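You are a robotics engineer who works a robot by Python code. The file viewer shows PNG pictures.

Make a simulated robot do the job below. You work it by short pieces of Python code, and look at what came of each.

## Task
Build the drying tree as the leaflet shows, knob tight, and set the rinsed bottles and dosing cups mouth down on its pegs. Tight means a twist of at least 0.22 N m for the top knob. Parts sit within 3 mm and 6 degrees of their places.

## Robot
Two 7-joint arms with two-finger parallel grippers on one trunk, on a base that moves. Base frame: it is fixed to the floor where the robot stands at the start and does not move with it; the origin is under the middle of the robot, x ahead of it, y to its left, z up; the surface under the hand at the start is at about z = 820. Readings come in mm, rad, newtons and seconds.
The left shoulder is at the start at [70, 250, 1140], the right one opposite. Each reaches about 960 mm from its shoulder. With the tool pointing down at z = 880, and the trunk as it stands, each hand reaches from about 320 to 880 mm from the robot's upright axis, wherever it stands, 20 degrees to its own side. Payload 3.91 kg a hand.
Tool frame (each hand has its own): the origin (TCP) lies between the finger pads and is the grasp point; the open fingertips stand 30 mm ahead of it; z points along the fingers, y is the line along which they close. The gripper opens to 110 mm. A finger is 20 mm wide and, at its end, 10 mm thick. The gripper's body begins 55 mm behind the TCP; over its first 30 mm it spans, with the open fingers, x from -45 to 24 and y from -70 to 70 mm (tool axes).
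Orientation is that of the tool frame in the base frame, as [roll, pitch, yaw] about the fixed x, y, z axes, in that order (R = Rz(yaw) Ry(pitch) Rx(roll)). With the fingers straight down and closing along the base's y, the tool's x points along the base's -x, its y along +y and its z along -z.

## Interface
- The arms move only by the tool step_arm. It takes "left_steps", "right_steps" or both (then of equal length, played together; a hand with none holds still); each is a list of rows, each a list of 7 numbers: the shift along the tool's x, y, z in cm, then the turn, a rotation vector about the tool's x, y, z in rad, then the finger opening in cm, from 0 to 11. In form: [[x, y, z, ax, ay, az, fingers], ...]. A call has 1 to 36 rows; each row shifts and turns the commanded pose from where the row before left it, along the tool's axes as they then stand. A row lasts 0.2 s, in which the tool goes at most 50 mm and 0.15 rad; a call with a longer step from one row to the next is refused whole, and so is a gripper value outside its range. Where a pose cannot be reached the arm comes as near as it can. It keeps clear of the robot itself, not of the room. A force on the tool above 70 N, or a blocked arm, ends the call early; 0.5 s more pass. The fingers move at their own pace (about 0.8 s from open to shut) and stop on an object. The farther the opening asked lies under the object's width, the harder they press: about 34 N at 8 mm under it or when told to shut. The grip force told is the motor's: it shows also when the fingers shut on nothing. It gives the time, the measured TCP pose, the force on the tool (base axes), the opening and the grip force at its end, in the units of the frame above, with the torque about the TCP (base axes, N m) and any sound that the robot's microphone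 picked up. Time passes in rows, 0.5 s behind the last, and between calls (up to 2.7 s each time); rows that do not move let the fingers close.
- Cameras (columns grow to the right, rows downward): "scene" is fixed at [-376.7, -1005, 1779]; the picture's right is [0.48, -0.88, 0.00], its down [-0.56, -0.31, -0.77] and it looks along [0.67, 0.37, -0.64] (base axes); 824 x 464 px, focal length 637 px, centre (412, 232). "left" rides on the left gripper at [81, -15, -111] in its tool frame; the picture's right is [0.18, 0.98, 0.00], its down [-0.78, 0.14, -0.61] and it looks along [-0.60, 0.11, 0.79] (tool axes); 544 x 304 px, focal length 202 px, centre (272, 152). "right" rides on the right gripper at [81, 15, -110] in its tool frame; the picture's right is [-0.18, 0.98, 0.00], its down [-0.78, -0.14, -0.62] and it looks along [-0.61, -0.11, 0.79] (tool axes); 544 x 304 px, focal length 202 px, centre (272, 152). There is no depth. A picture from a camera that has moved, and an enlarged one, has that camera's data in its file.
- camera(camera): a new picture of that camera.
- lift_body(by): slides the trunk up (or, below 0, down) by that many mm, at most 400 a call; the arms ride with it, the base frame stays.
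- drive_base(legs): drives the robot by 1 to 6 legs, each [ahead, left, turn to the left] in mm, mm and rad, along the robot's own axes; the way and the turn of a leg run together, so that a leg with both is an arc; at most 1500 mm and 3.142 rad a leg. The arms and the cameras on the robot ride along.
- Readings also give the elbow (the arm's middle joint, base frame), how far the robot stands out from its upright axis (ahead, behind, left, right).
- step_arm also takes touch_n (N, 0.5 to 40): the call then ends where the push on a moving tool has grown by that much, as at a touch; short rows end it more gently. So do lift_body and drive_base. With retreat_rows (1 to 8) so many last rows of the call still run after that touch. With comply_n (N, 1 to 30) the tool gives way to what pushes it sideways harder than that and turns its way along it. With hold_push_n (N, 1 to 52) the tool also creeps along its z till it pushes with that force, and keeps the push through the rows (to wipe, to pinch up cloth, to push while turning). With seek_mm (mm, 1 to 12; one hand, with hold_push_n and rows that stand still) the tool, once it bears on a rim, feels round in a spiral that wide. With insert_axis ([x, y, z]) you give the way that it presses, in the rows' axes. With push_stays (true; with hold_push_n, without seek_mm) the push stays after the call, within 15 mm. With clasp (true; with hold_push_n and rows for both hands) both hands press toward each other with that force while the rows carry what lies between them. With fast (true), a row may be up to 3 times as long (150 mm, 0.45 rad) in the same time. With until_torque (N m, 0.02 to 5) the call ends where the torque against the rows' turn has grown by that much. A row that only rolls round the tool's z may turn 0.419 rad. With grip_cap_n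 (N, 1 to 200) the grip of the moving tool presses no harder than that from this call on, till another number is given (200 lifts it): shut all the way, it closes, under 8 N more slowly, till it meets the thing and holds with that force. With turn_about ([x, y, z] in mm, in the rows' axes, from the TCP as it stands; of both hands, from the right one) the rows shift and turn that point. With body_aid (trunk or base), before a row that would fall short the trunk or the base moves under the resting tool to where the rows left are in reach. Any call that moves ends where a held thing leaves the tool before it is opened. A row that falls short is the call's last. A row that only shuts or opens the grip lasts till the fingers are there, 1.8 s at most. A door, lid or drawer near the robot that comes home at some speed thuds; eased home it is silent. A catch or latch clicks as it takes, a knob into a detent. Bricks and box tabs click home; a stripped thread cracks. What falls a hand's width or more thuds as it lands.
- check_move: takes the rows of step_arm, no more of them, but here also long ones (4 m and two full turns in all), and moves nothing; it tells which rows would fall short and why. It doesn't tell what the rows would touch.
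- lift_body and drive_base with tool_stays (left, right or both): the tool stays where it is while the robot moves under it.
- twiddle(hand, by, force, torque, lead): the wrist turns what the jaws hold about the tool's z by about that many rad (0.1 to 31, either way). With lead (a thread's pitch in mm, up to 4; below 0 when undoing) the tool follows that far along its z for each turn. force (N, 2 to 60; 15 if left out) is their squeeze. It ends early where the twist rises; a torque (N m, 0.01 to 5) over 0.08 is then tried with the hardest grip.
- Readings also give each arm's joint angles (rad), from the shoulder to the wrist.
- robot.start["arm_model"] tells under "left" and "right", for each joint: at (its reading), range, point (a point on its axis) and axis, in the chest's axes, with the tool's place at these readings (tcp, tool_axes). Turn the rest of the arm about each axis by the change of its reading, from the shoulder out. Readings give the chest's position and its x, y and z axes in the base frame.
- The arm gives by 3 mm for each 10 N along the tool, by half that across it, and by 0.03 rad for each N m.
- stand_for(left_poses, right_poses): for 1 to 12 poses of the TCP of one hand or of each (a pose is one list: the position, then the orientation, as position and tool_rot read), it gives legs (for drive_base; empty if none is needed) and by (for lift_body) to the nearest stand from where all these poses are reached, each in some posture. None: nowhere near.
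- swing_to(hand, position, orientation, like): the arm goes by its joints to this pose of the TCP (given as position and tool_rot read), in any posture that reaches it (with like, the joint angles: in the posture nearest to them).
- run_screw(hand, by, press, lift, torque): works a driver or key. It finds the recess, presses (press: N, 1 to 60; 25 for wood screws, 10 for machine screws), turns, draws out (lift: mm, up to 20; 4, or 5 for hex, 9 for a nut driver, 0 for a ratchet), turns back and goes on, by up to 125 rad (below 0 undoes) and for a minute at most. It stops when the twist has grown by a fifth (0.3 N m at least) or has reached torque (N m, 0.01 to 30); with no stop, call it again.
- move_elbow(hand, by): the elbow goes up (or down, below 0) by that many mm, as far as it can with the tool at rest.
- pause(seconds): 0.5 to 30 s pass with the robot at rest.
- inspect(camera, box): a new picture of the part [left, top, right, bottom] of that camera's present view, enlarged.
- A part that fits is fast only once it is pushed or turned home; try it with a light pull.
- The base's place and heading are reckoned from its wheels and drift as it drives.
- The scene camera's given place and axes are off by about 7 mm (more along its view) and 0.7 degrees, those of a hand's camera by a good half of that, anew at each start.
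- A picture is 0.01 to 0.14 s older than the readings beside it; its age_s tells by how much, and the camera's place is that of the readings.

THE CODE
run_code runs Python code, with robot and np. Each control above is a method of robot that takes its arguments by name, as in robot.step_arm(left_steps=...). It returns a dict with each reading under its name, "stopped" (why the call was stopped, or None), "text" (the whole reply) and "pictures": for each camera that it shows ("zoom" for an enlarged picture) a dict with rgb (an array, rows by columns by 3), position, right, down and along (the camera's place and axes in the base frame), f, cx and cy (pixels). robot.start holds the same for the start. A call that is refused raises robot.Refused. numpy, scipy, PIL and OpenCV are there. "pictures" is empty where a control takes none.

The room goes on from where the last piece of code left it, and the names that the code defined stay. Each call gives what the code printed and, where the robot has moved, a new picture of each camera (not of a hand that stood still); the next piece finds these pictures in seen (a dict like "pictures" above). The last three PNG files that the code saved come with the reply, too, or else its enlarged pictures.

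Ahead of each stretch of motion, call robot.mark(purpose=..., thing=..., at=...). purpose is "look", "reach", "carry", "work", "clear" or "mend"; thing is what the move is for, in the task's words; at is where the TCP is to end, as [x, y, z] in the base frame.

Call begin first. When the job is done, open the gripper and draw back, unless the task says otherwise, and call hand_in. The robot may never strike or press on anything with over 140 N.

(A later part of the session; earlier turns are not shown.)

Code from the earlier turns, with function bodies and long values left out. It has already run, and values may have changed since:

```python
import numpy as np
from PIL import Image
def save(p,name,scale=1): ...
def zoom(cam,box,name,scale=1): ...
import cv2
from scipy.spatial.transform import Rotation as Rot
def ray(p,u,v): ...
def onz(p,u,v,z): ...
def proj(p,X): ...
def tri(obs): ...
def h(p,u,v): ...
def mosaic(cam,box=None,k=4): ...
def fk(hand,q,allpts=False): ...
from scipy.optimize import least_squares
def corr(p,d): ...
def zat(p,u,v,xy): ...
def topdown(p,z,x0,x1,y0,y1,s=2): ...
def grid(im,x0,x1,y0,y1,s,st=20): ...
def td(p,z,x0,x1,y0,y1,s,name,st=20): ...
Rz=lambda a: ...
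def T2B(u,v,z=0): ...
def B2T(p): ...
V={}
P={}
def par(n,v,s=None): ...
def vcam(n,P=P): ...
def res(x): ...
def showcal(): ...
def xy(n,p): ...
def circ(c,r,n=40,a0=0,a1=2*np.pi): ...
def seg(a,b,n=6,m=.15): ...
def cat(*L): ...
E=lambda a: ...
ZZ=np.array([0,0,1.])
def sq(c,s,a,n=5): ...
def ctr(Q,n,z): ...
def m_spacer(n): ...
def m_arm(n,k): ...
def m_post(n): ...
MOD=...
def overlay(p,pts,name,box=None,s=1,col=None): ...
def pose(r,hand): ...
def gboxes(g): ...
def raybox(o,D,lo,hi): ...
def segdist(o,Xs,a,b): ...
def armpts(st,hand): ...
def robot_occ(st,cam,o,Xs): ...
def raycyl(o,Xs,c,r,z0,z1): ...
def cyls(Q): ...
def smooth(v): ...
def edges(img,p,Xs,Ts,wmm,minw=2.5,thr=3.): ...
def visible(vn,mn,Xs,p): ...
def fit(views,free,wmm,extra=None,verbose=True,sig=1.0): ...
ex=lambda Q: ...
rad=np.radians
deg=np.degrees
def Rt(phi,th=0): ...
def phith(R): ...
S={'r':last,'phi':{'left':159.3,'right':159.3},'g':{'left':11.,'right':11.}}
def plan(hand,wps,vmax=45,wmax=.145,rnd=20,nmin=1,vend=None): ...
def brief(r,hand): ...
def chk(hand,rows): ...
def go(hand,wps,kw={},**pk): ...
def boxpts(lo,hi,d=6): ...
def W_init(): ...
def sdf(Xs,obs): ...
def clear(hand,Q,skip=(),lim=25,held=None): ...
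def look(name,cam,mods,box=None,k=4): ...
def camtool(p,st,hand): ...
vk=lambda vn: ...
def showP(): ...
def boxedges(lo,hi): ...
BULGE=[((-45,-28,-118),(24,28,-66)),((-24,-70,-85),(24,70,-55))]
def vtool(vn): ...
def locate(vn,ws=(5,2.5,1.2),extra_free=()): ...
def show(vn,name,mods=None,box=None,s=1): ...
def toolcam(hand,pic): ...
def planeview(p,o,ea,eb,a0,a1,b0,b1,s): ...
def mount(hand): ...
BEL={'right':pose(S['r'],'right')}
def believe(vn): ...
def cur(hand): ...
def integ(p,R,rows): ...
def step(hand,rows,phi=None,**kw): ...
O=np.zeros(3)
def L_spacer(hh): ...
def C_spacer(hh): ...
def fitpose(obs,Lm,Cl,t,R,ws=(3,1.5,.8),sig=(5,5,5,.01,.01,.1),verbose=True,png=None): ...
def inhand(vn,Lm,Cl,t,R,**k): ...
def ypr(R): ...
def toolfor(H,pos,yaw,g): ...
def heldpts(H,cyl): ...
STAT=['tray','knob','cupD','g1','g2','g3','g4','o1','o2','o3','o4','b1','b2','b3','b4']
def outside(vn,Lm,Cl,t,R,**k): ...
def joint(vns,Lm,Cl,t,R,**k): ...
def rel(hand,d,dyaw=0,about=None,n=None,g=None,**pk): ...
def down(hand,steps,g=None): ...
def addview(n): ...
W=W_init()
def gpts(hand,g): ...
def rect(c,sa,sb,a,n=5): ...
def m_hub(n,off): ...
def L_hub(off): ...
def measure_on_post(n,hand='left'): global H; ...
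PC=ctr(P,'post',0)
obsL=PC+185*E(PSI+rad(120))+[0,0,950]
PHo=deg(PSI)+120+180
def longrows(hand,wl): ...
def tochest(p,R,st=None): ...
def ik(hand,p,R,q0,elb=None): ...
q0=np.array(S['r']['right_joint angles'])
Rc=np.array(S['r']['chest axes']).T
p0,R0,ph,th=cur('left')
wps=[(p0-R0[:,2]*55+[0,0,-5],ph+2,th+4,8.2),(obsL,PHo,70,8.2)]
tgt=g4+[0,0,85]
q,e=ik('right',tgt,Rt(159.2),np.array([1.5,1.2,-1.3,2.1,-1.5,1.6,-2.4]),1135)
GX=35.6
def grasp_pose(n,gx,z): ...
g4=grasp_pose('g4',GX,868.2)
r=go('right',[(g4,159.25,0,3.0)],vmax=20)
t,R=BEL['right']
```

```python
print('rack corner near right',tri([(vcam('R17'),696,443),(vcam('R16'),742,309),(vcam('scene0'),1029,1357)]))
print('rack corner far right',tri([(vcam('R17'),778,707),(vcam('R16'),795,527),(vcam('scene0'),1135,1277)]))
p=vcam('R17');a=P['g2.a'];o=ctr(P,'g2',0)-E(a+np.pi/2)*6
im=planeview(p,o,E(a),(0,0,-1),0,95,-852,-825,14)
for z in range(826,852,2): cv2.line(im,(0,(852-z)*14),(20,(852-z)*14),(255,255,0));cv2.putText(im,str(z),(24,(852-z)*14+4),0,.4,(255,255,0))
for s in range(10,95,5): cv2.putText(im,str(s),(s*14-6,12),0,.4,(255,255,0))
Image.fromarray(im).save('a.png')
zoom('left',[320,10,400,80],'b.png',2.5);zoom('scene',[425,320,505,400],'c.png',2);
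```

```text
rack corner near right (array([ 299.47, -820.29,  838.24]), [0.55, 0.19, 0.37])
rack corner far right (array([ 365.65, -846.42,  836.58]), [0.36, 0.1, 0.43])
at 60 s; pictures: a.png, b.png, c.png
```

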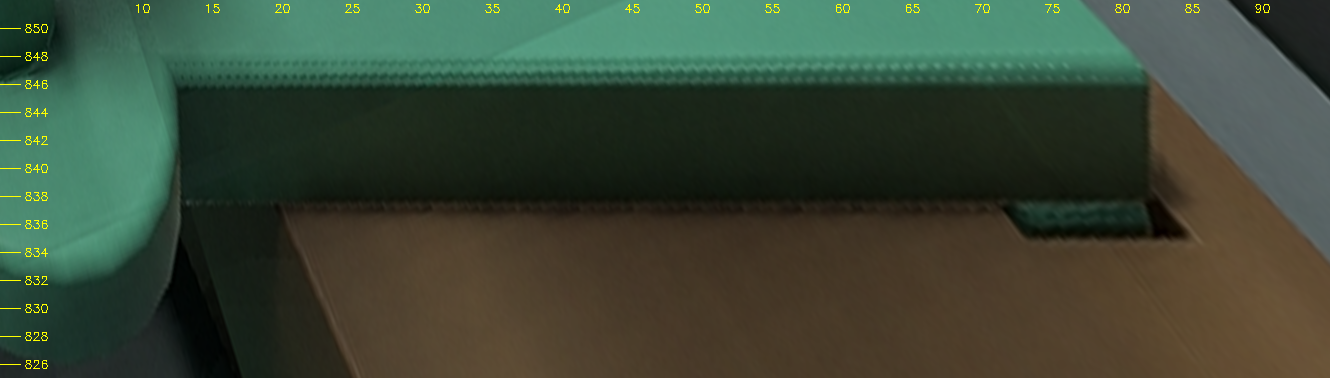

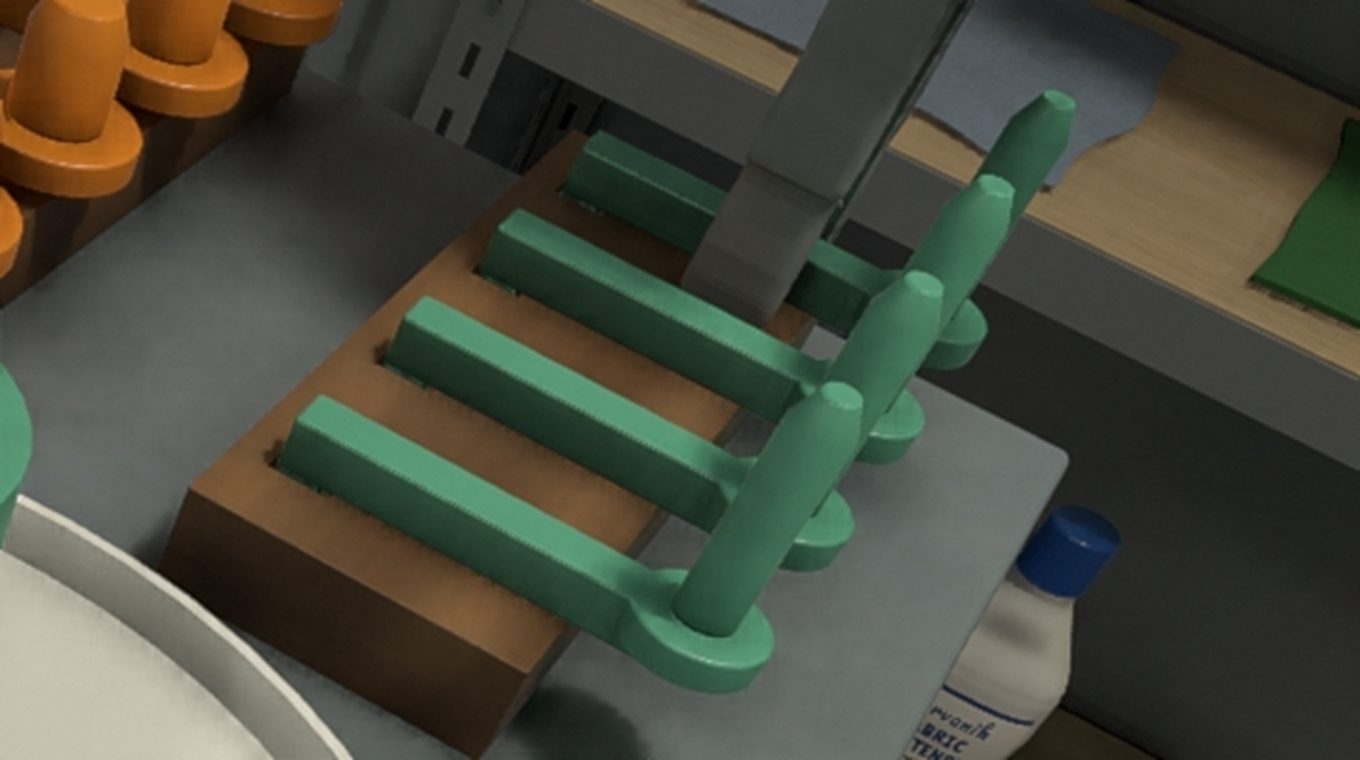

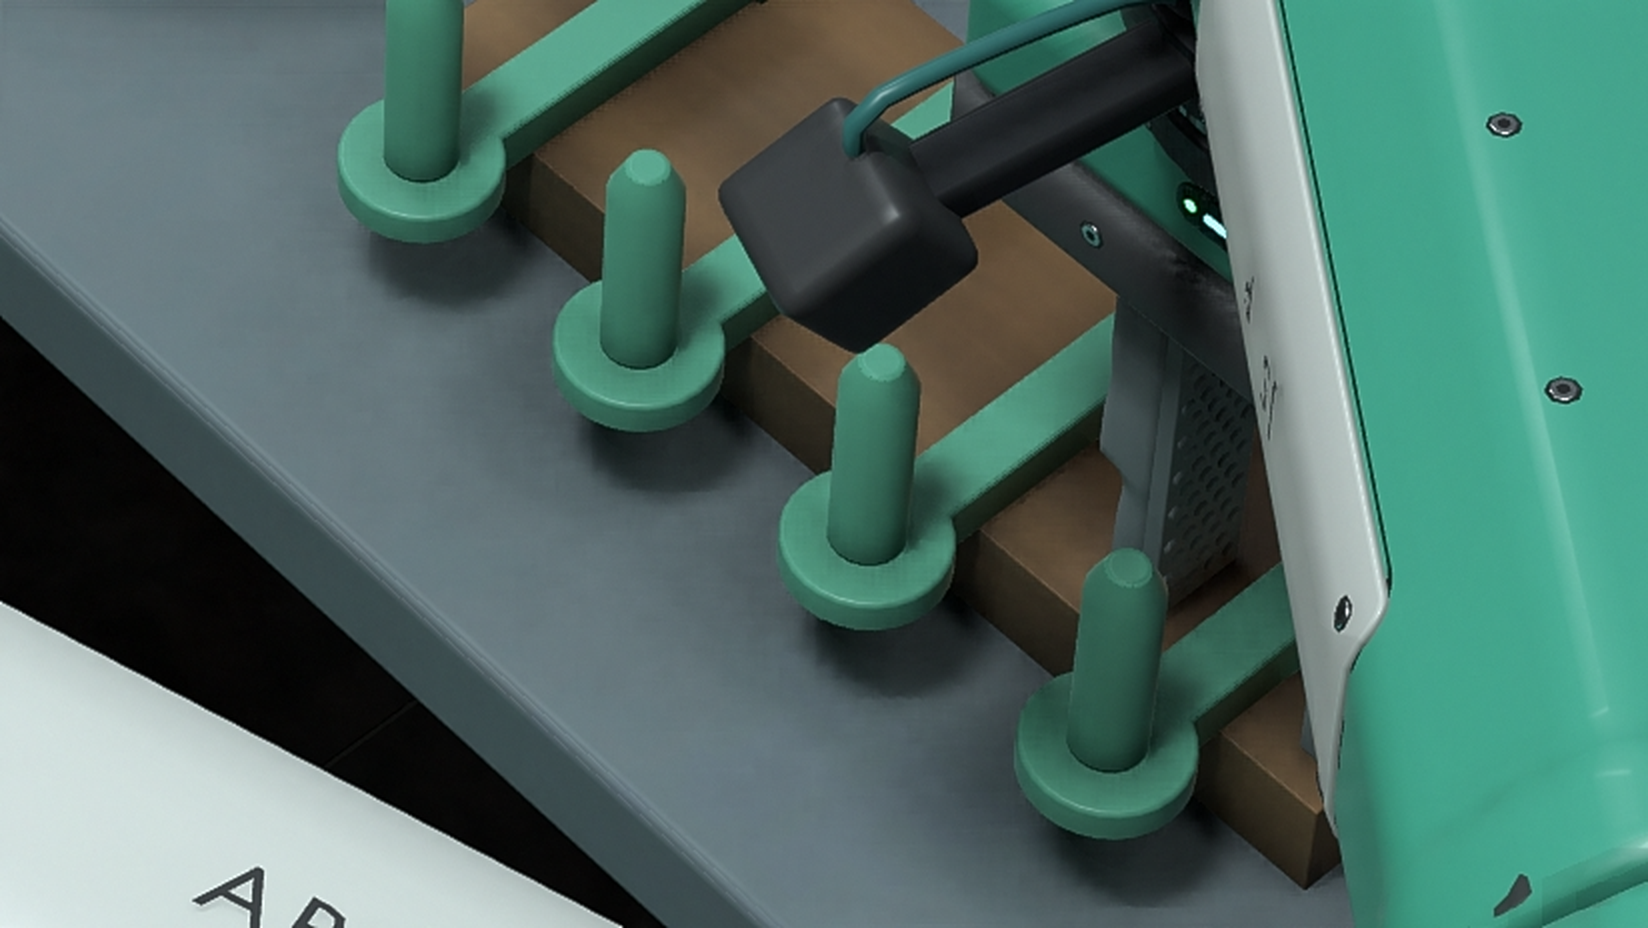

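```python
r=step('right',[[0,0,-.3,0,0,0,2.0],[0,0,0,0,0,0,0.3]])
def L_arm(k):
    L=P['l.'+k];rd=P[f'r.{k}d'];w=np.array([0,P['w.bar']/2,0]);e=E(0)
    return cat(circ(O,rd,36,.6,2*np.pi-.6),seg(e*rd+w,e*L+w,20,.05),seg(e*rd-w,e*L-w,20,.05),seg(e*L+w,e*L-w,6,.2),circ(ZZ*P[f'h.{k}p'],P[f'r.{k}t'],16))
def C_arm(k): return [(O,6.7 if k=='g' else 10.2,0,P[f'h.{k}p']-6)]
STAT.remove('g4')
look('R18','right',STAT,[60,0,500,200]);locate('R18');believe('R18');t,R=BEL['right']
Lm,Cl=L_arm('g'),C_arm('g')
H=inhand('R18',Lm,Cl,R.T@(ctr(P,'g4',P['g.z'])-t),R.T@Rz(P['g4.a']),png='a.png');print(H[0],ypr(H[1]),'world',R@H[0]+t,ypr(R@H[1]))
```

```text
right t 60.6 pos [ 322.7 -802.9  872.2] phi/th 159.3 -0.1 F [-0.6, 0.4, 0.0] T [0.04, 0.03, 0.0] gap 10.6 25.0 stopped: None
    right joints allow a turn about the tool's z of: [5.236, -0.698]
    believed [ 322.68 -802.11  873.48] minus reading [-0.02  0.79  1.28]
R18 142 med|r| 0.43; 
R18 [-0.38 -0.2   0.05 -0.03  0.09 -0.01]
tool seen at [ 322.17 -802.09  871.17] [159.44   0.03] minus reading [-0.53  0.81 -1.03]
fitpose change [-0.26 -0.58  0.83  0.18 -0.07  0.41] [(61, 0.46)]
[34.81 -0.55 24.1 ] [-179.92    0.1   179.79] world [ 289.38 -790.34  847.08] [  0.18  -0.07 -20.35]
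at 61 s; pictures: scene, right, a.png
```

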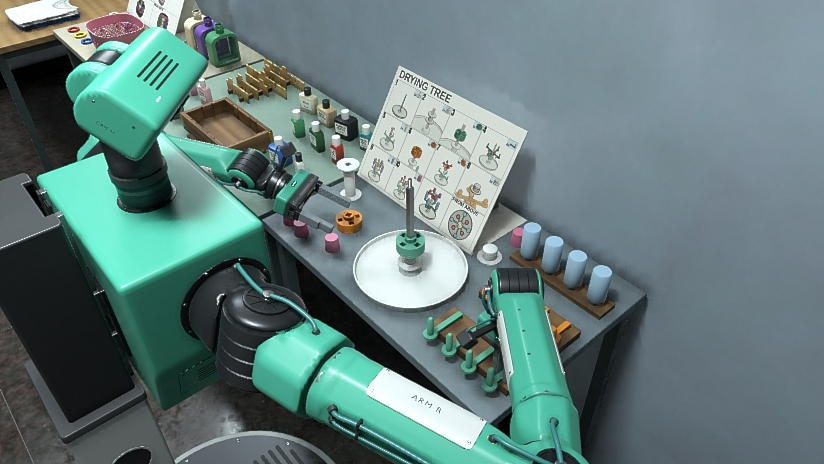

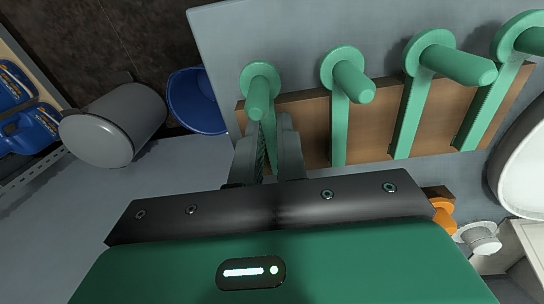

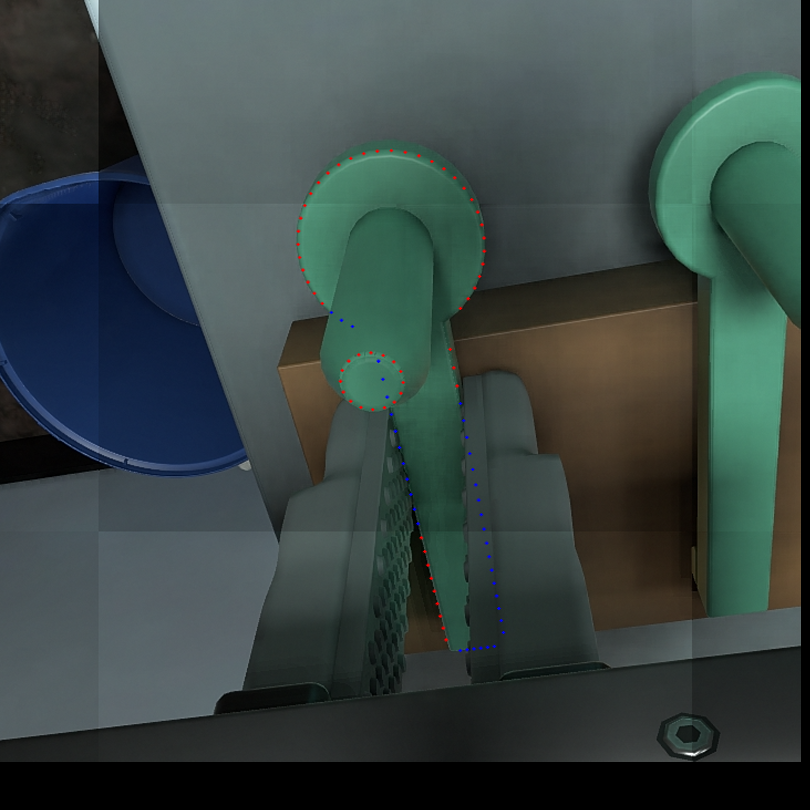

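```python
from scipy.spatial import cKDTree
def clear2(hand,Q,held=None):
    o='left' if hand=='right' else 'right';t,R=BEL[o];T=cKDTree(np.concatenate(list(gpts(o,S['g'][o]*10).values()))@R.T+t);m=1e9
    for q in Q:
        G=list(gpts(hand,q[5]*10).values())+([] if held is None else [held]);m=min(m,T.query(np.concatenate(G)@Rt(q[3],q[4]).T+q[:3])[0].min())
    print('to other hand',round(m,1))
def armheld(k,H):
    L=P['l.'+k];pts=np.r_[boxpts((0,-6,-9),(L,6,1),4),boxpts((L-10.5,-6,-29),(L,6,-9),4),circ((0,0,-9),P[f'r.{k}d'],24)[0],circ((0,0,0),P[f'r.{k}d'],24)[0],circ((0,0,P[f'h.{k}p']),6,8)[0]]
    return pts@H[1].T+H[0]
def toolv(H,pos,yaw,g,near):
    R=Rz(rad(yaw))@H[1].T;ph,th=phith(R);ph+=360*np.round((near-ph)/360)
    return (np.array(pos)-Rt(ph,0)@H[0],ph,0,g)
def armgoal(hub,k,PHs,dz):
    a=P[hub+'.a']+(0 if k=='g' else np.pi/4);a+=np.pi/2*np.round((rad(PHs)-a)/(np.pi/2))
    return ctr(P,hub,P[hub+'.z']-P['h.boss']+9.2+dz)+(P['r.sock']+P['l.'+k]-5.4)*E(a),deg(a)+180
W.pop('g4');clear.g=11
pos,yaw=armgoal('gh','g',159.7,26);hov=toolv(H,pos,yaw,0,159.7);print(hov)
p0,R0,ph,th=cur('right')
wps=[(p0+[0,0,85],ph,0,0),(hov[0]+T2B(-8,-70,32),hov[1],0,0),(hov[0]+[0,0,25],*hov[1:]),hov]
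S['g']['right']=0
rows=plan('right',wps,rnd=12,vmax=40);print(len(rows),chk('right',rows));print(np.array(rows)[:3])
clear('right',plan.Q,held=armheld('g',H));clear2('right',plan.Q)
```

```text
(array([ 444.63, -493.59,  969.81]), np.float64(159.50172692475599), 0, 0)
13 every row is in reach
[[ 0.    0.   -2.14  0.   -0.   -0.    0.  ]
 [ 0.    0.01 -3.49  0.   -0.   -0.    0.  ]
 [ 0.01  1.13 -2.93  0.   -0.   -0.    0.  ]]
clearance {('fing', 'table'): (24.9, 0.0), ('held', 'g3'): (25.0, 0.3), ('held', 'table'): (1.9, 0.0), ('body', 'post'): (10.2, 12.2), ('held', 'post'): (7.2, 12.6), ('held', 'hub'): (3.2, 12.9), ('wrist', 'post'): (24.3, 12.9)}
to other hand 100.0
at 61 s; pictures: scene
```

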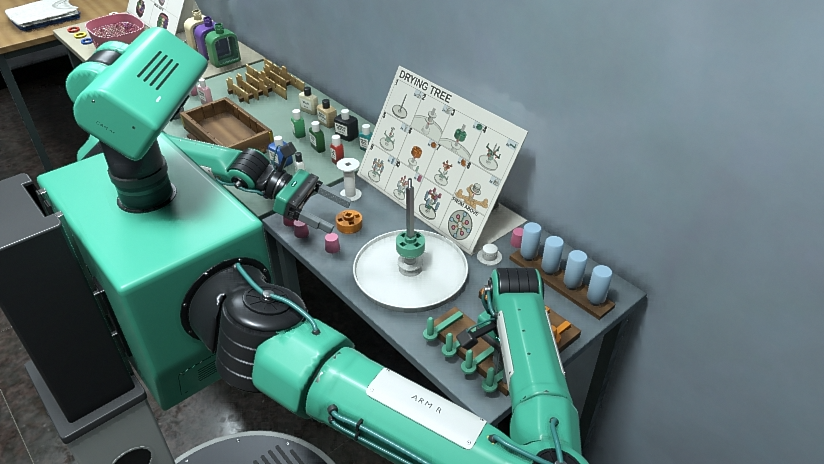

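```python
pos,yaw=armgoal('gh','g',159.7,32);hov=toolv(H,pos,yaw,0,159.7)
wps=[(p0+[0,0,90],ph,0,0),(hov[0]+T2B(-22,-65,28),hov[1],0,0),(hov[0]+T2B(-2,0,22),*hov[1:]),hov]
robot.mark(purpose='carry',thing='green arm',at=list(hov[0]-[0,0,32]))
r=go('right',wps,rnd=10,vmax=38);print(r['right_joint angles'],r['right_elbow'])
MOD.pop('g4')
for v in V.values(): v['mods']=[m for m in v['mods'] if m in MOD]
look('R19','right',STAT,[60,0,500,200]);locate('R19');believe('R19');t,R=BEL['right']
H=inhand('R19',Lm,Cl,*H);print(H[0],ypr(H[1]),'world',R@H[0]+t,ypr(R@H[1]),'aim',pos,yaw)
show('R19','c.png')
look('L19','left',['gh','tray','g1','g2','g3'],[170,0,400,160],6);locate('L19',(2,1))
look('S19','scene',['gh','post'],[350,180,470,290],6)
for vn,fn,bx in(('L19','a.png',[400,0,1100,500]),('S19','b.png',[0,100,600,560])):
    p=vcam(vn);overlay(p,[proj(p,Lm[0]@(R@H[1]).T+R@H[0]+t),proj(p,MOD['gh'](P)[0])],fn,box=bx,s=2.2)
```

```text
right t 64.6 pos [ 448.  -494.9  975.3] phi/th 159.4 0.1 F [0.8, 1.2, 0.1] T [0.01, -0.03, -0.01] gap 10.6 24.6 stopped: None
    right joints allow a turn about the tool's z of: [4.538, -1.396]
    believed [ 444.63 -493.59  975.81] minus reading [-3.37  1.31  0.51]
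[1.515, 0.424, -1.445, 2.007, -1.574, 1.689, -1.564] [295.7, -833.9, 1124.6]
R19 336 med|r| 0.32; 
R19 [-0.11 -0.86  1.22 -0.   -0.   -0.01]
tool seen at [ 446.15 -493.44  974.68] [159.4    0.12] minus reading [-1.85  1.46 -0.62]
fitpose change [-1.95  0.69  3.54 -0.05  0.42 -0.26] [(61, 0.78)]
[36.77  0.12 20.56] [-179.97   -0.32 -179.95] world [ 411.71 -480.45  954.2 ] [ -0.2    0.44 -20.65] aim [ 411.83 -481.92  951.71] 339.71007907903845
L19 276 med|r| 0.38; 
L19 [-0.61  1.35 -1.11 -0.13  0.03 -0.04]
at 65 s; pictures: scene, right, c.png, a.png, b.png
```

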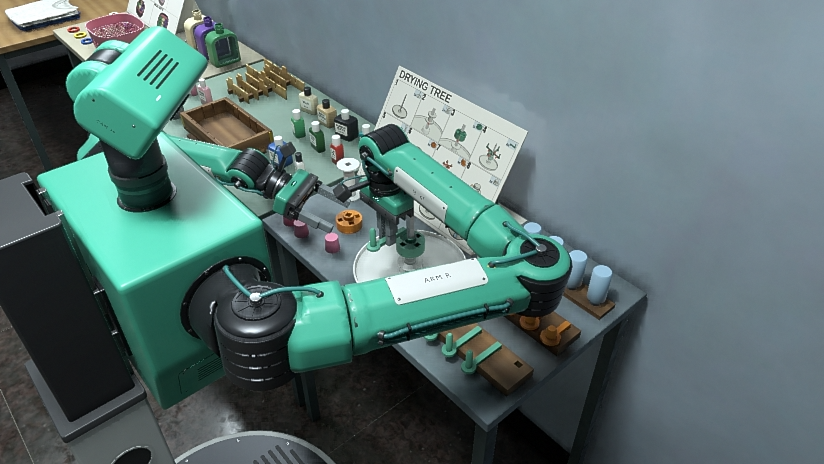

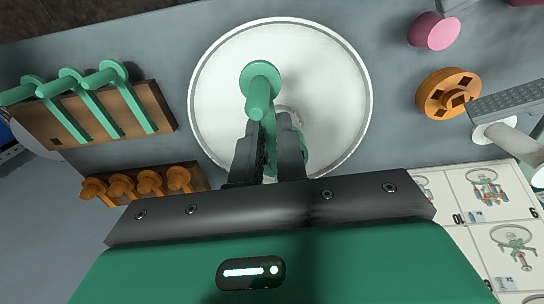

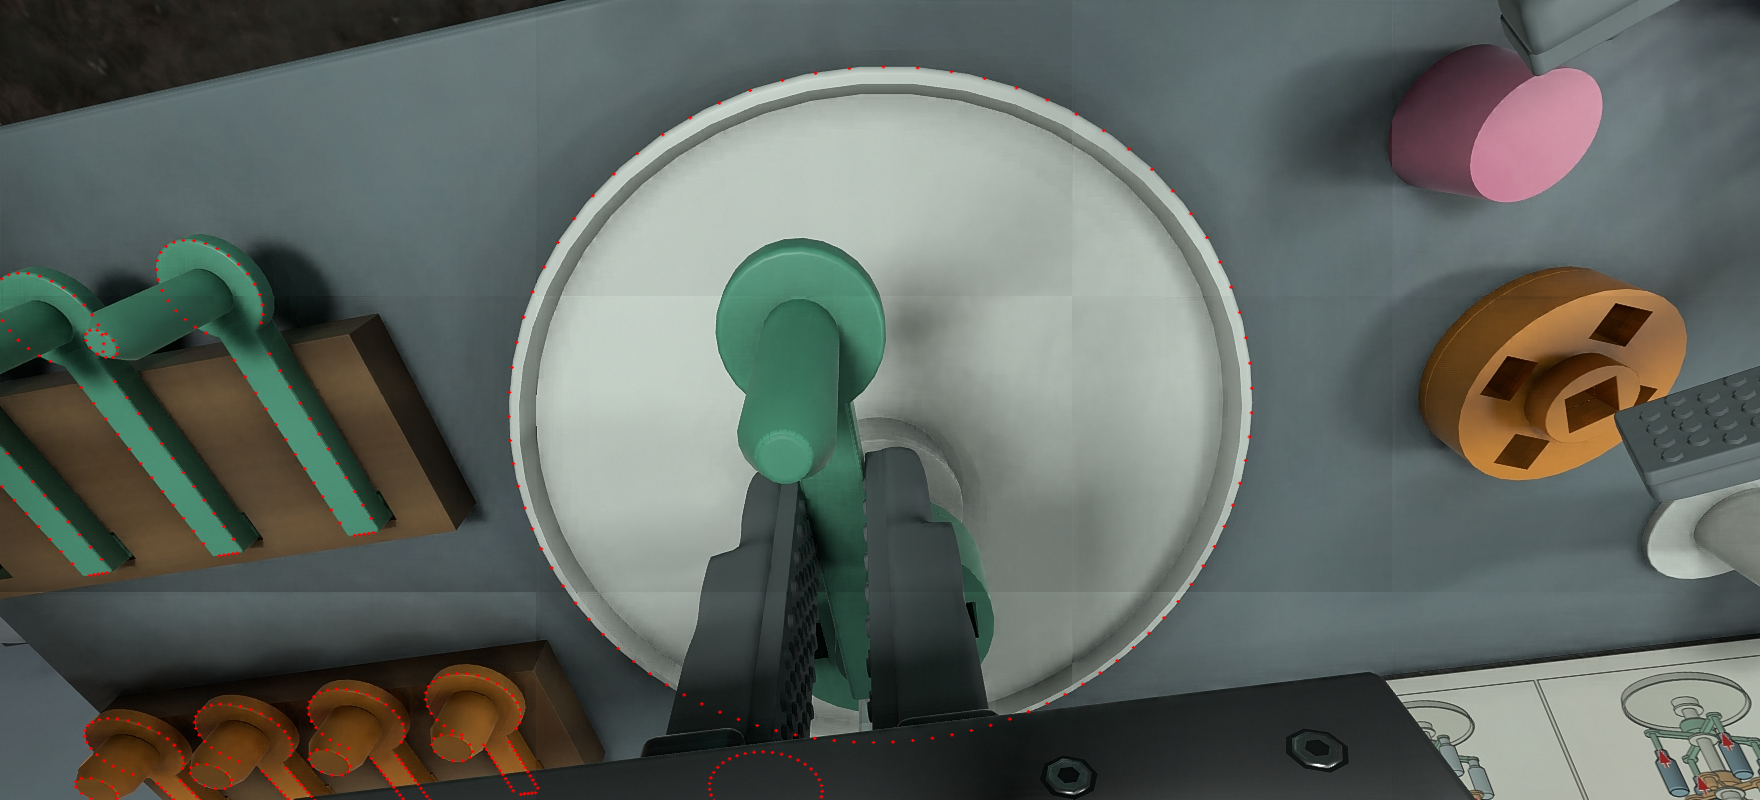

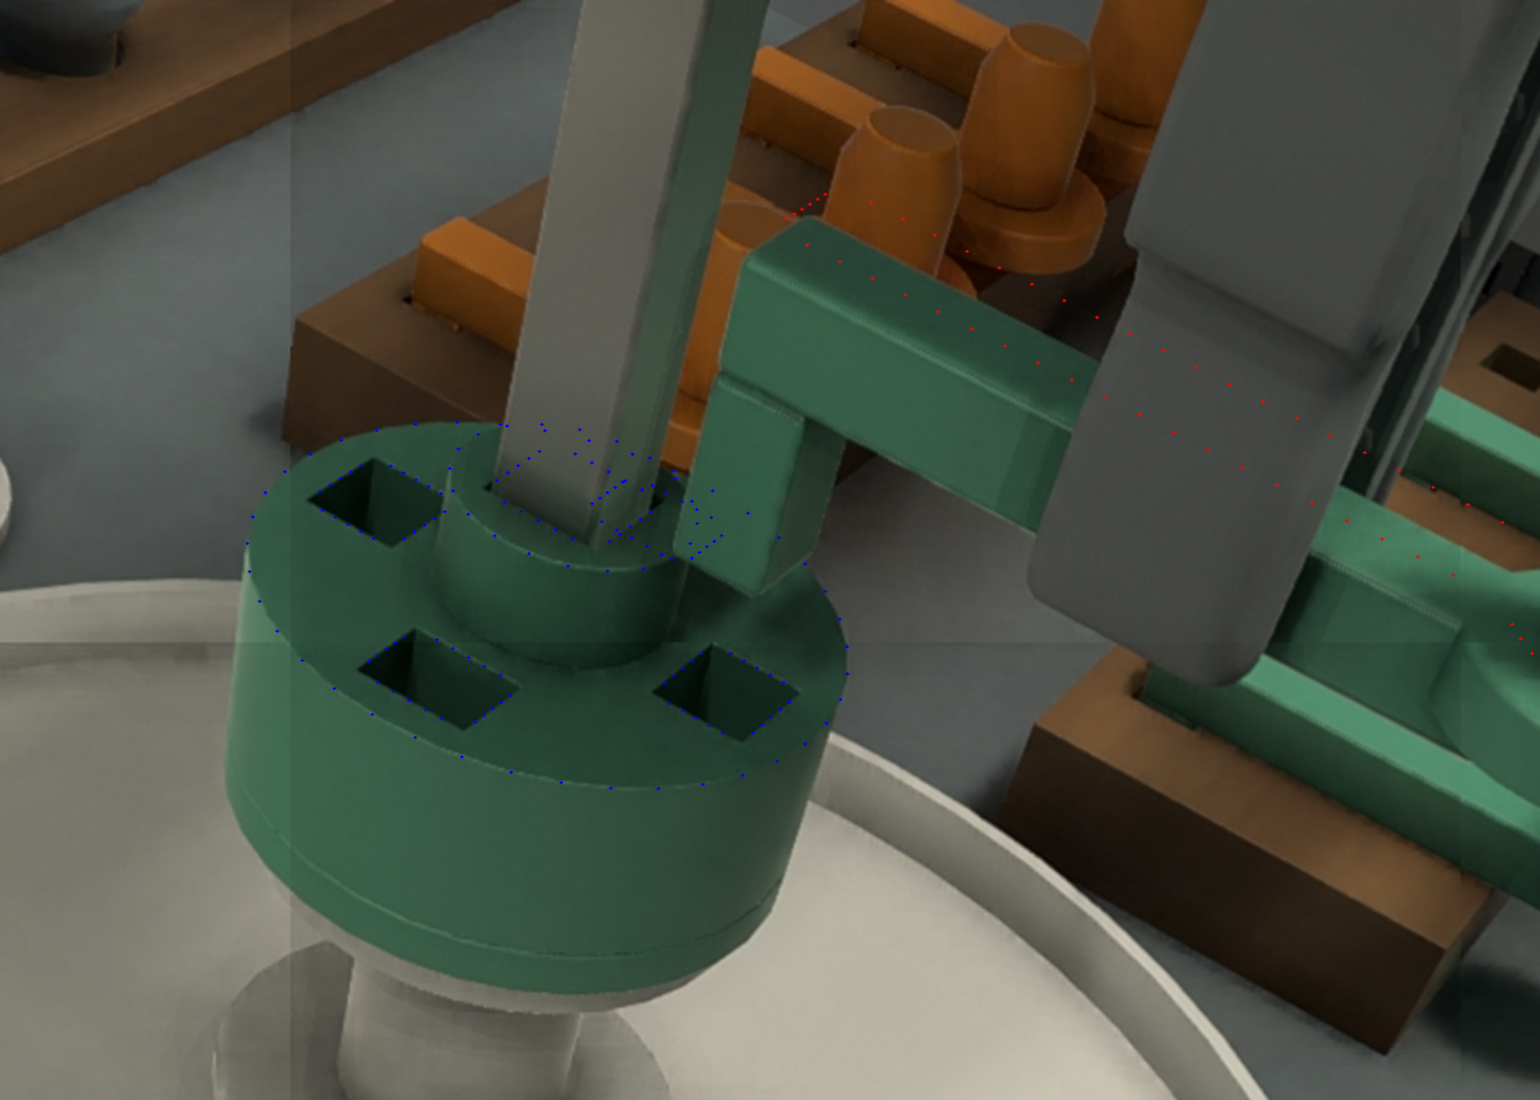

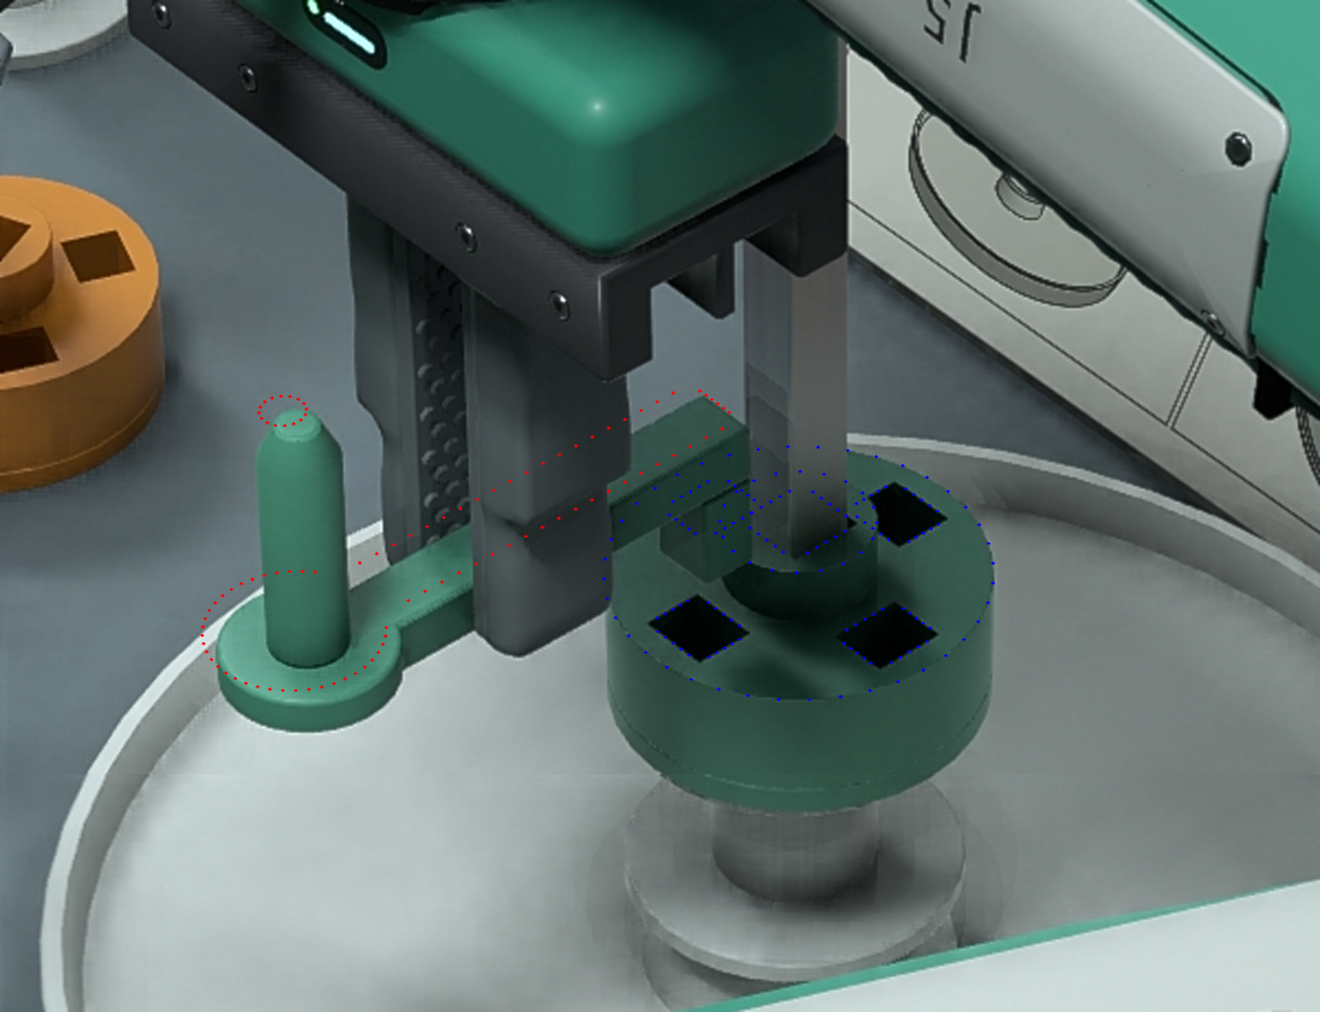

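```python
AD=dict(Lg=82.0,Lo=54.0,w=11.7,hb=9.8,tl=9.7,tw=11.7,th=18.0,tc=4.9)
def boxE(lo,hi,d=1.5):
    L=[]
    for ax in range(3):
        for i in(0,1):
            for j in(0,1):
                a=np.array(lo,float);o=[k for k in range(3) if k!=ax];a[o[0]]=(lo,hi)[i][o[0]];a[o[1]]=(lo,hi)[j][o[1]];b=a.copy();b[ax]=hi[ax];L.append((a,b,ax,i,j))
    return L
def armmodel(k,D):
    """frame: origin on the bar's top over the tenon's middle, x from peg to tenon"""
    L=D['L'+k];xp=-(L-D['tc']);rd=14 if k=='g' else 19
    bar=((xp+rd,-D['w']/2,-D['hb']),(D['tc'],D['w']/2,0));ten=((-D['tl']/2,-D['tw']/2,-D['hb']-D['th']),(D['tl']/2,D['tw']/2,-D['hb']))
    S_=[]
    for a,b,ax,i,j in boxE(*bar):
        if ax==0: S_.append(seg(a,b,24,.04))
        elif a[0]>0 and not(ax==1 and j==0): S_.append(seg(a,b,6,.2))
    for a,b,ax,i,j in boxE(*ten):
        if ax==2: S_.append(seg(a,b,16,.1))
        elif j==0: S_.append(seg(a,b,10,.15))
    S_.append(circ((xp,0,-.3),rd-.2,30,.6,2*np.pi-.6));S_.append(circ((xp,0,P[f'h.{k}p']-.6),P[f'r.{k}t'],12))
    return cat(*S_),[bar,ten],[((xp,0,0),6.7 if k=='g' else 10.2,0,P[f'h.{k}p']-6)],xp
def fitarm(vns,k,hub,t,R,ws=(2,1,.6),sig=(3,3,3,.005,.005,.005),dims=(),png=None,hand='right'):
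    t0,R0=t.copy(),R.copy();x=np.zeros(6+len(dims));sg=np.r_[sig,[.5]*len(dims)]
    def T(x):
        D=dict(AD);D.update({n:AD[n]+v for n,v in zip(dims,x[6:])});return t0+R0@x[:3],R0@Rot.from_rotvec(x[3:6]).as_matrix(),D
    for w in ws:
        t,R,D=T(x);(Xl,Tl),bx,cl,xp=armmodel(k,D);Xs=Xl@R.T+t;data=[]
        for vn in vns:
            p=vcam(vn);o=p['position'];ol=R.T@(o-t);occ=np.zeros(len(Xl),bool)
            for lo,hi in bx: occ|=raybox(ol,Xl-ol,np.array(lo)+.1,np.array(hi)-.1)
            for c,r_,z0,z1 in cl: occ|=raycyl(ol,Xl,np.array(c),r_,z0,z1)
            for h_ in BEL:
                tt,RR=BEL[h_]
                for lo,hi in gboxes(V[vn]['st'][h_+'_finger_gap'])+BULGE[:1]: occ|=raybox(RR.T@(o-tt),(Xs-o)@RR,np.array(lo)-1.5,np.array(hi)+1.5)
            zt=P[hub+'.z'];c=ctr(P,hub,0)
            for r_,z0,z1 in((8.7,840,P['post.z']),(4.4,840,P['post.zs']),(12.8,zt-30,zt+.3),(31,zt-34,zt-P['h.boss']+.5)): occ|=raycyl(o,Xs,c,r_,z0,z1)
            for tt,RR,kk in PLACED:
                _,b2,c2,_=armmodel(kk,AD);ol2=RR.T@(o-tt);X2=(Xs-tt)@RR
                occ|=raybox(ol2,X2-ol2,np.array(b2[0][0])-.5,np.array(b2[0][1])+.5)|raycyl(ol2,X2,np.array(c2[0][0]),c2[0][1]+.3,0,c2[0][3]+6)
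            if V[vn]['cam']=='scene':
                for h_ in BEL:
                    J=armpts(V[vn]['st'],h_)
                    for a_,b_,r_ in((J[1],J[3],62),(J[3],J[5],52)): occ|=segdist(o,Xs,a_,b_)<r_
            e,n,ok=edges(smooth(V[vn]),p,Xs,Tl@R.T,w,minw=2,thr=1.5);ok&=~occ;data.append((p,ok,e[ok],n[ok]))
        def res(x,split=False):
            t,R,D=T(x);Xl=armmodel(k,D)[0][0] if dims else Xl0
            r=[((proj(p,Xl[ok]@R.T+t)-e)*n).sum(1) for p,ok,e,n in data]
            if split: return r
            r=np.concatenate(r);return np.r_[np.sign(r)*np.sqrt(np.log1p(r*r))*.6,x/sg]
        Xl0=Xl;x=least_squares(res,x,x_scale='jac').x
    t,R,D=T(x);print('arm fit',vns,x[:3],deg(x[3:6]),{n:round(D[n],2) for n in dims},[(len(r),round(float(np.median(np.abs(r))),2)) for r in res(x,True) if len(r)])
    if png:
        ims=[];Xs=armmodel(k,D)[0][0]@R.T+t
        for p,ok,e,n in data:
            c=proj(p,t+R@[-6,0,-22]);hw=34*p['f']/((t-p['position'])@p['along']);q=dict(p);q['rgb']=(255*(p['rgb']/255.)**.7).astype(np.uint8)
            im=overlay(q,[proj(p,Xs[ok]),proj(p,MOD[hub](P)[0])],None,[c[0]-hw,c[1]-hw,c[0]+hw,c[1]+hw],400/hw);pad=np.zeros((810,810,3),np.uint8);im=im[:810,:810];pad[:im.shape[0],:im.shape[1]]=im;ims.append(pad)
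        Image.fromarray(np.concatenate(ims,1)).save(png)
    fitarm.D=D;return t,R
PLACED=[]
H=(np.array([34.81,-.55,24.1]),Rot.from_euler('xyz',[-179.92,.1,179.79],degrees=True).as_matrix())
t,R=BEL['right'];HA=(H[0]+H[1]@[77.1,0,.5],H[1])
fit(['L19','S19'],vk('L19'),.8)
a,b=fitarm(['L19','S19'],'g','gh',R@HA[0]+t,R@HA[1],dims=('w','hb','tl','tw','th','tc','Lg'),png='a.png')
def socket(hub,k,PHs):
    a=P[hub+'.a']+(0 if k=='g' else np.pi/4);a+=np.pi/2*np.round((rad(PHs)-a)/(np.pi/2))
    return ctr(P,hub,P[hub+'.z']-P['h.boss'])+P['r.sock']*E(a),a
def report(a,b,hub,k,PHs,D=None):
    D=D or AD;s,an=socket(hub,k,PHs);tip=a+b@[0,0,-D['hb']-D['th']];d=tip-s;yaw=(ypr(b)[2]-deg(an)-180+180)%360-180
    print('tenon tip - socket',d,'radial %.2f tangential %.2f'%(d@E(an),d@E(an+np.pi/2)),'yaw off %.2f'%yaw,'tilt',ypr(b)[:2]);return d,yaw
report(a,b,'gh','g',159.7,fitarm.D);
```

```text
L19 274 med|r| 0.40; S19 95 med|r| 0.16; 
arm fit ['L19', 'S19'] [ 0.92  0.33 -0.54] [-0.13  0.23  0.12] {'w': np.float64(11.44), 'hb': np.float64(9.41), 'tl': np.float64(9.61), 'tw': np.float64(11.51), 'th': np.float64(17.11), 'tc': np.float64(4.68), 'Lg': np.float64(82.45)} [(149, 0.36), (138, 0.52)]
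tenon tip - socket [ 2.14 -0.05 13.55] radial -2.02 tangential -0.70 yaw off 0.02 tilt [-0.28  0.25]
at 65 s; pictures: a.png
```

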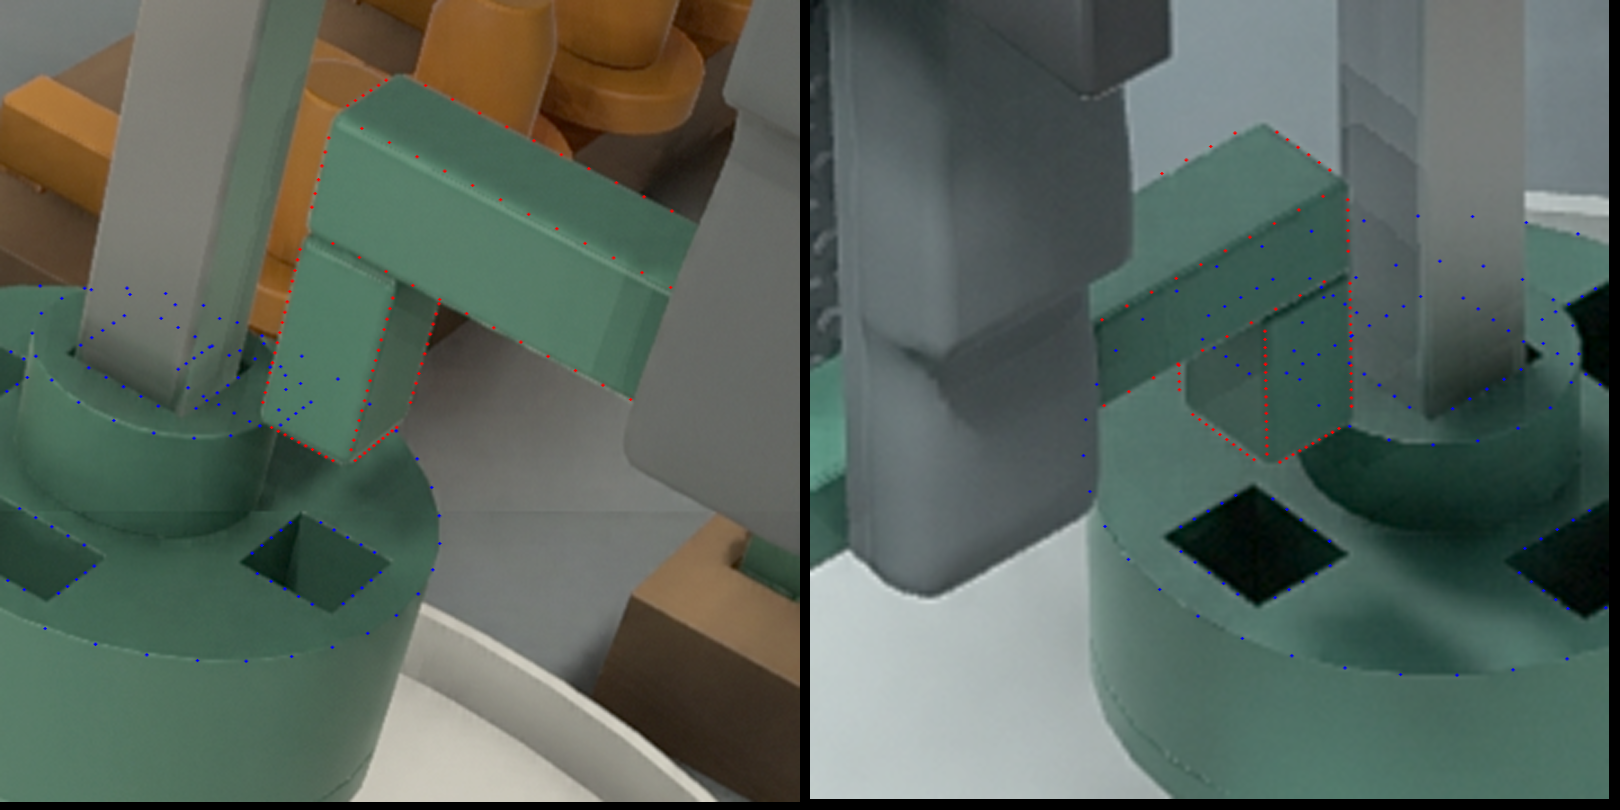

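```python
AD.update(fitarm.D);t,R=BEL['right'];HA=(R.T@(a-t),R.T@b);print(HA[0],ypr(HA[1]))
d,yaw=report(a,b,'gh','g',159.7)
r=step('right',rel('right',[-d[0],-d[1],-2],0,n=1)+down('right',[4,3.5,2]),touch_n=3)
cnt=[20]
OBS={'mods':['gh','tray'],'box':[215,0,345,110],'sbox':[365,205,455,275]}
def measure_arm(hub,k,PHs,cams=('left','scene')):
    global HA
    cnt[0]+=1;n=cnt[0];vns=[]
    if 'left' in cams:
        look('L%d'%n,'left',OBS['mods'],OBS['box'],6);vns.append('L%d'%n)
        for w in(3,1.5,.7): fit(['L%d'%n],vk('L%d'%n),w,verbose=False)
    if 'scene' in cams: look('S%d'%n,'scene',[hub],OBS['sbox'],6);vns.append('S%d'%n)
    t,R=BEL['right'];a,b=fitarm(vns,k,hub,R@HA[0]+t,R@HA[1],ws=(3,2,1,.6),png='a.png')
    BEL['right']=(a-R@HA[0],R)
    measure_arm.ab=(a,b);return report(a,b,hub,k,PHs)
d,yaw=measure_arm('gh','g',159.7)
```

```text
[-43.21   0.06  24.01] [179.95  -0.13 179.67]
tenon tip - socket [ 2.14 -0.05 13.55] radial -2.02 tangential -0.70 yaw off 0.02 tilt [-0.28  0.25]
right t 65.8 pos [ 444.1 -493.7  963. ] phi/th 159.4 0.1 F [-0.8, 0.9, -0.4] T [0.01, -0.02, 0.0] gap 10.6 24.8 stopped: None
    right joints allow a turn about the tool's z of: [4.538, -1.396]
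    believed [ 444.01 -493.39  963.18] minus reading [-0.09  0.31  0.18]
arm fit ['L21', 'S21'] [-0.14 -1.53  0.06] [-0.15 -0.03 -0.06] {} [(113, 0.34), (134, 0.36)]
tenon tip - socket [-0.67 -1.46  2.12] radial 0.12 tangential 1.60 yaw off -0.04 tilt [-0.43  0.23]
at 66 s; pictures: scene, right, a.png
```

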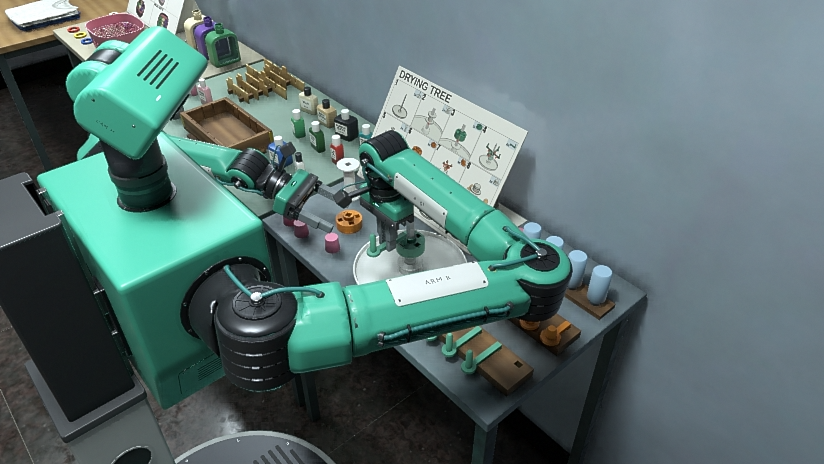

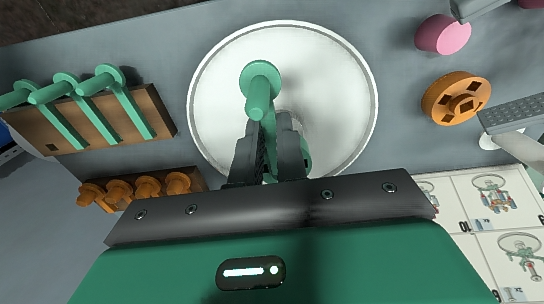

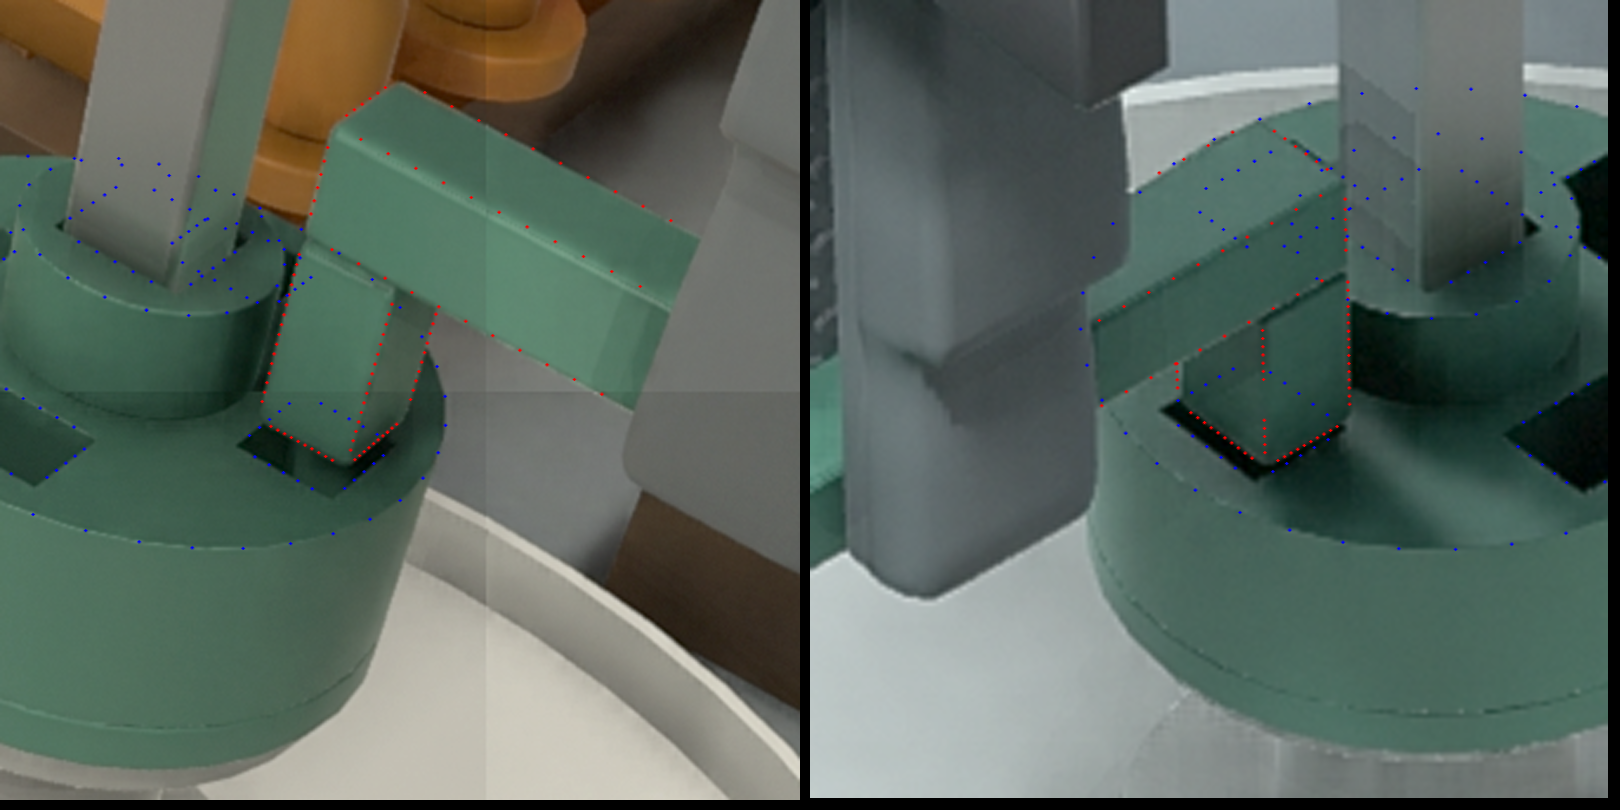

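```python
r=step('right',rel('right',[-d[0],-d[1],-1.2],0,n=1),touch_n=3)
d,yaw=measure_arm('gh','g',159.7)
```

```text
right t 66.3 pos [ 446.2 -493.4  961.5] phi/th 159.4 0.1 F [1.2, -0.6, 0.0] T [0.03, -0.01, 0.03] gap 10.6 24.4 stopped: None
    right joints allow a turn about the tool's z of: [4.538, -1.396]
    believed [ 444.03 -493.33  962.05] minus reading [-2.17  0.07  0.55]
arm fit ['L22', 'S22'] [-0.1  -0.49  0.73] [-0.11 -0.04 -0.11] {} [(116, 0.33), (135, 0.41)]
tenon tip - socket [-0.25 -0.41  1.66] radial 0.09 tangential 0.47 yaw off -0.09 tilt [-0.39  0.21]
at 66 s; pictures: scene, a.png
```

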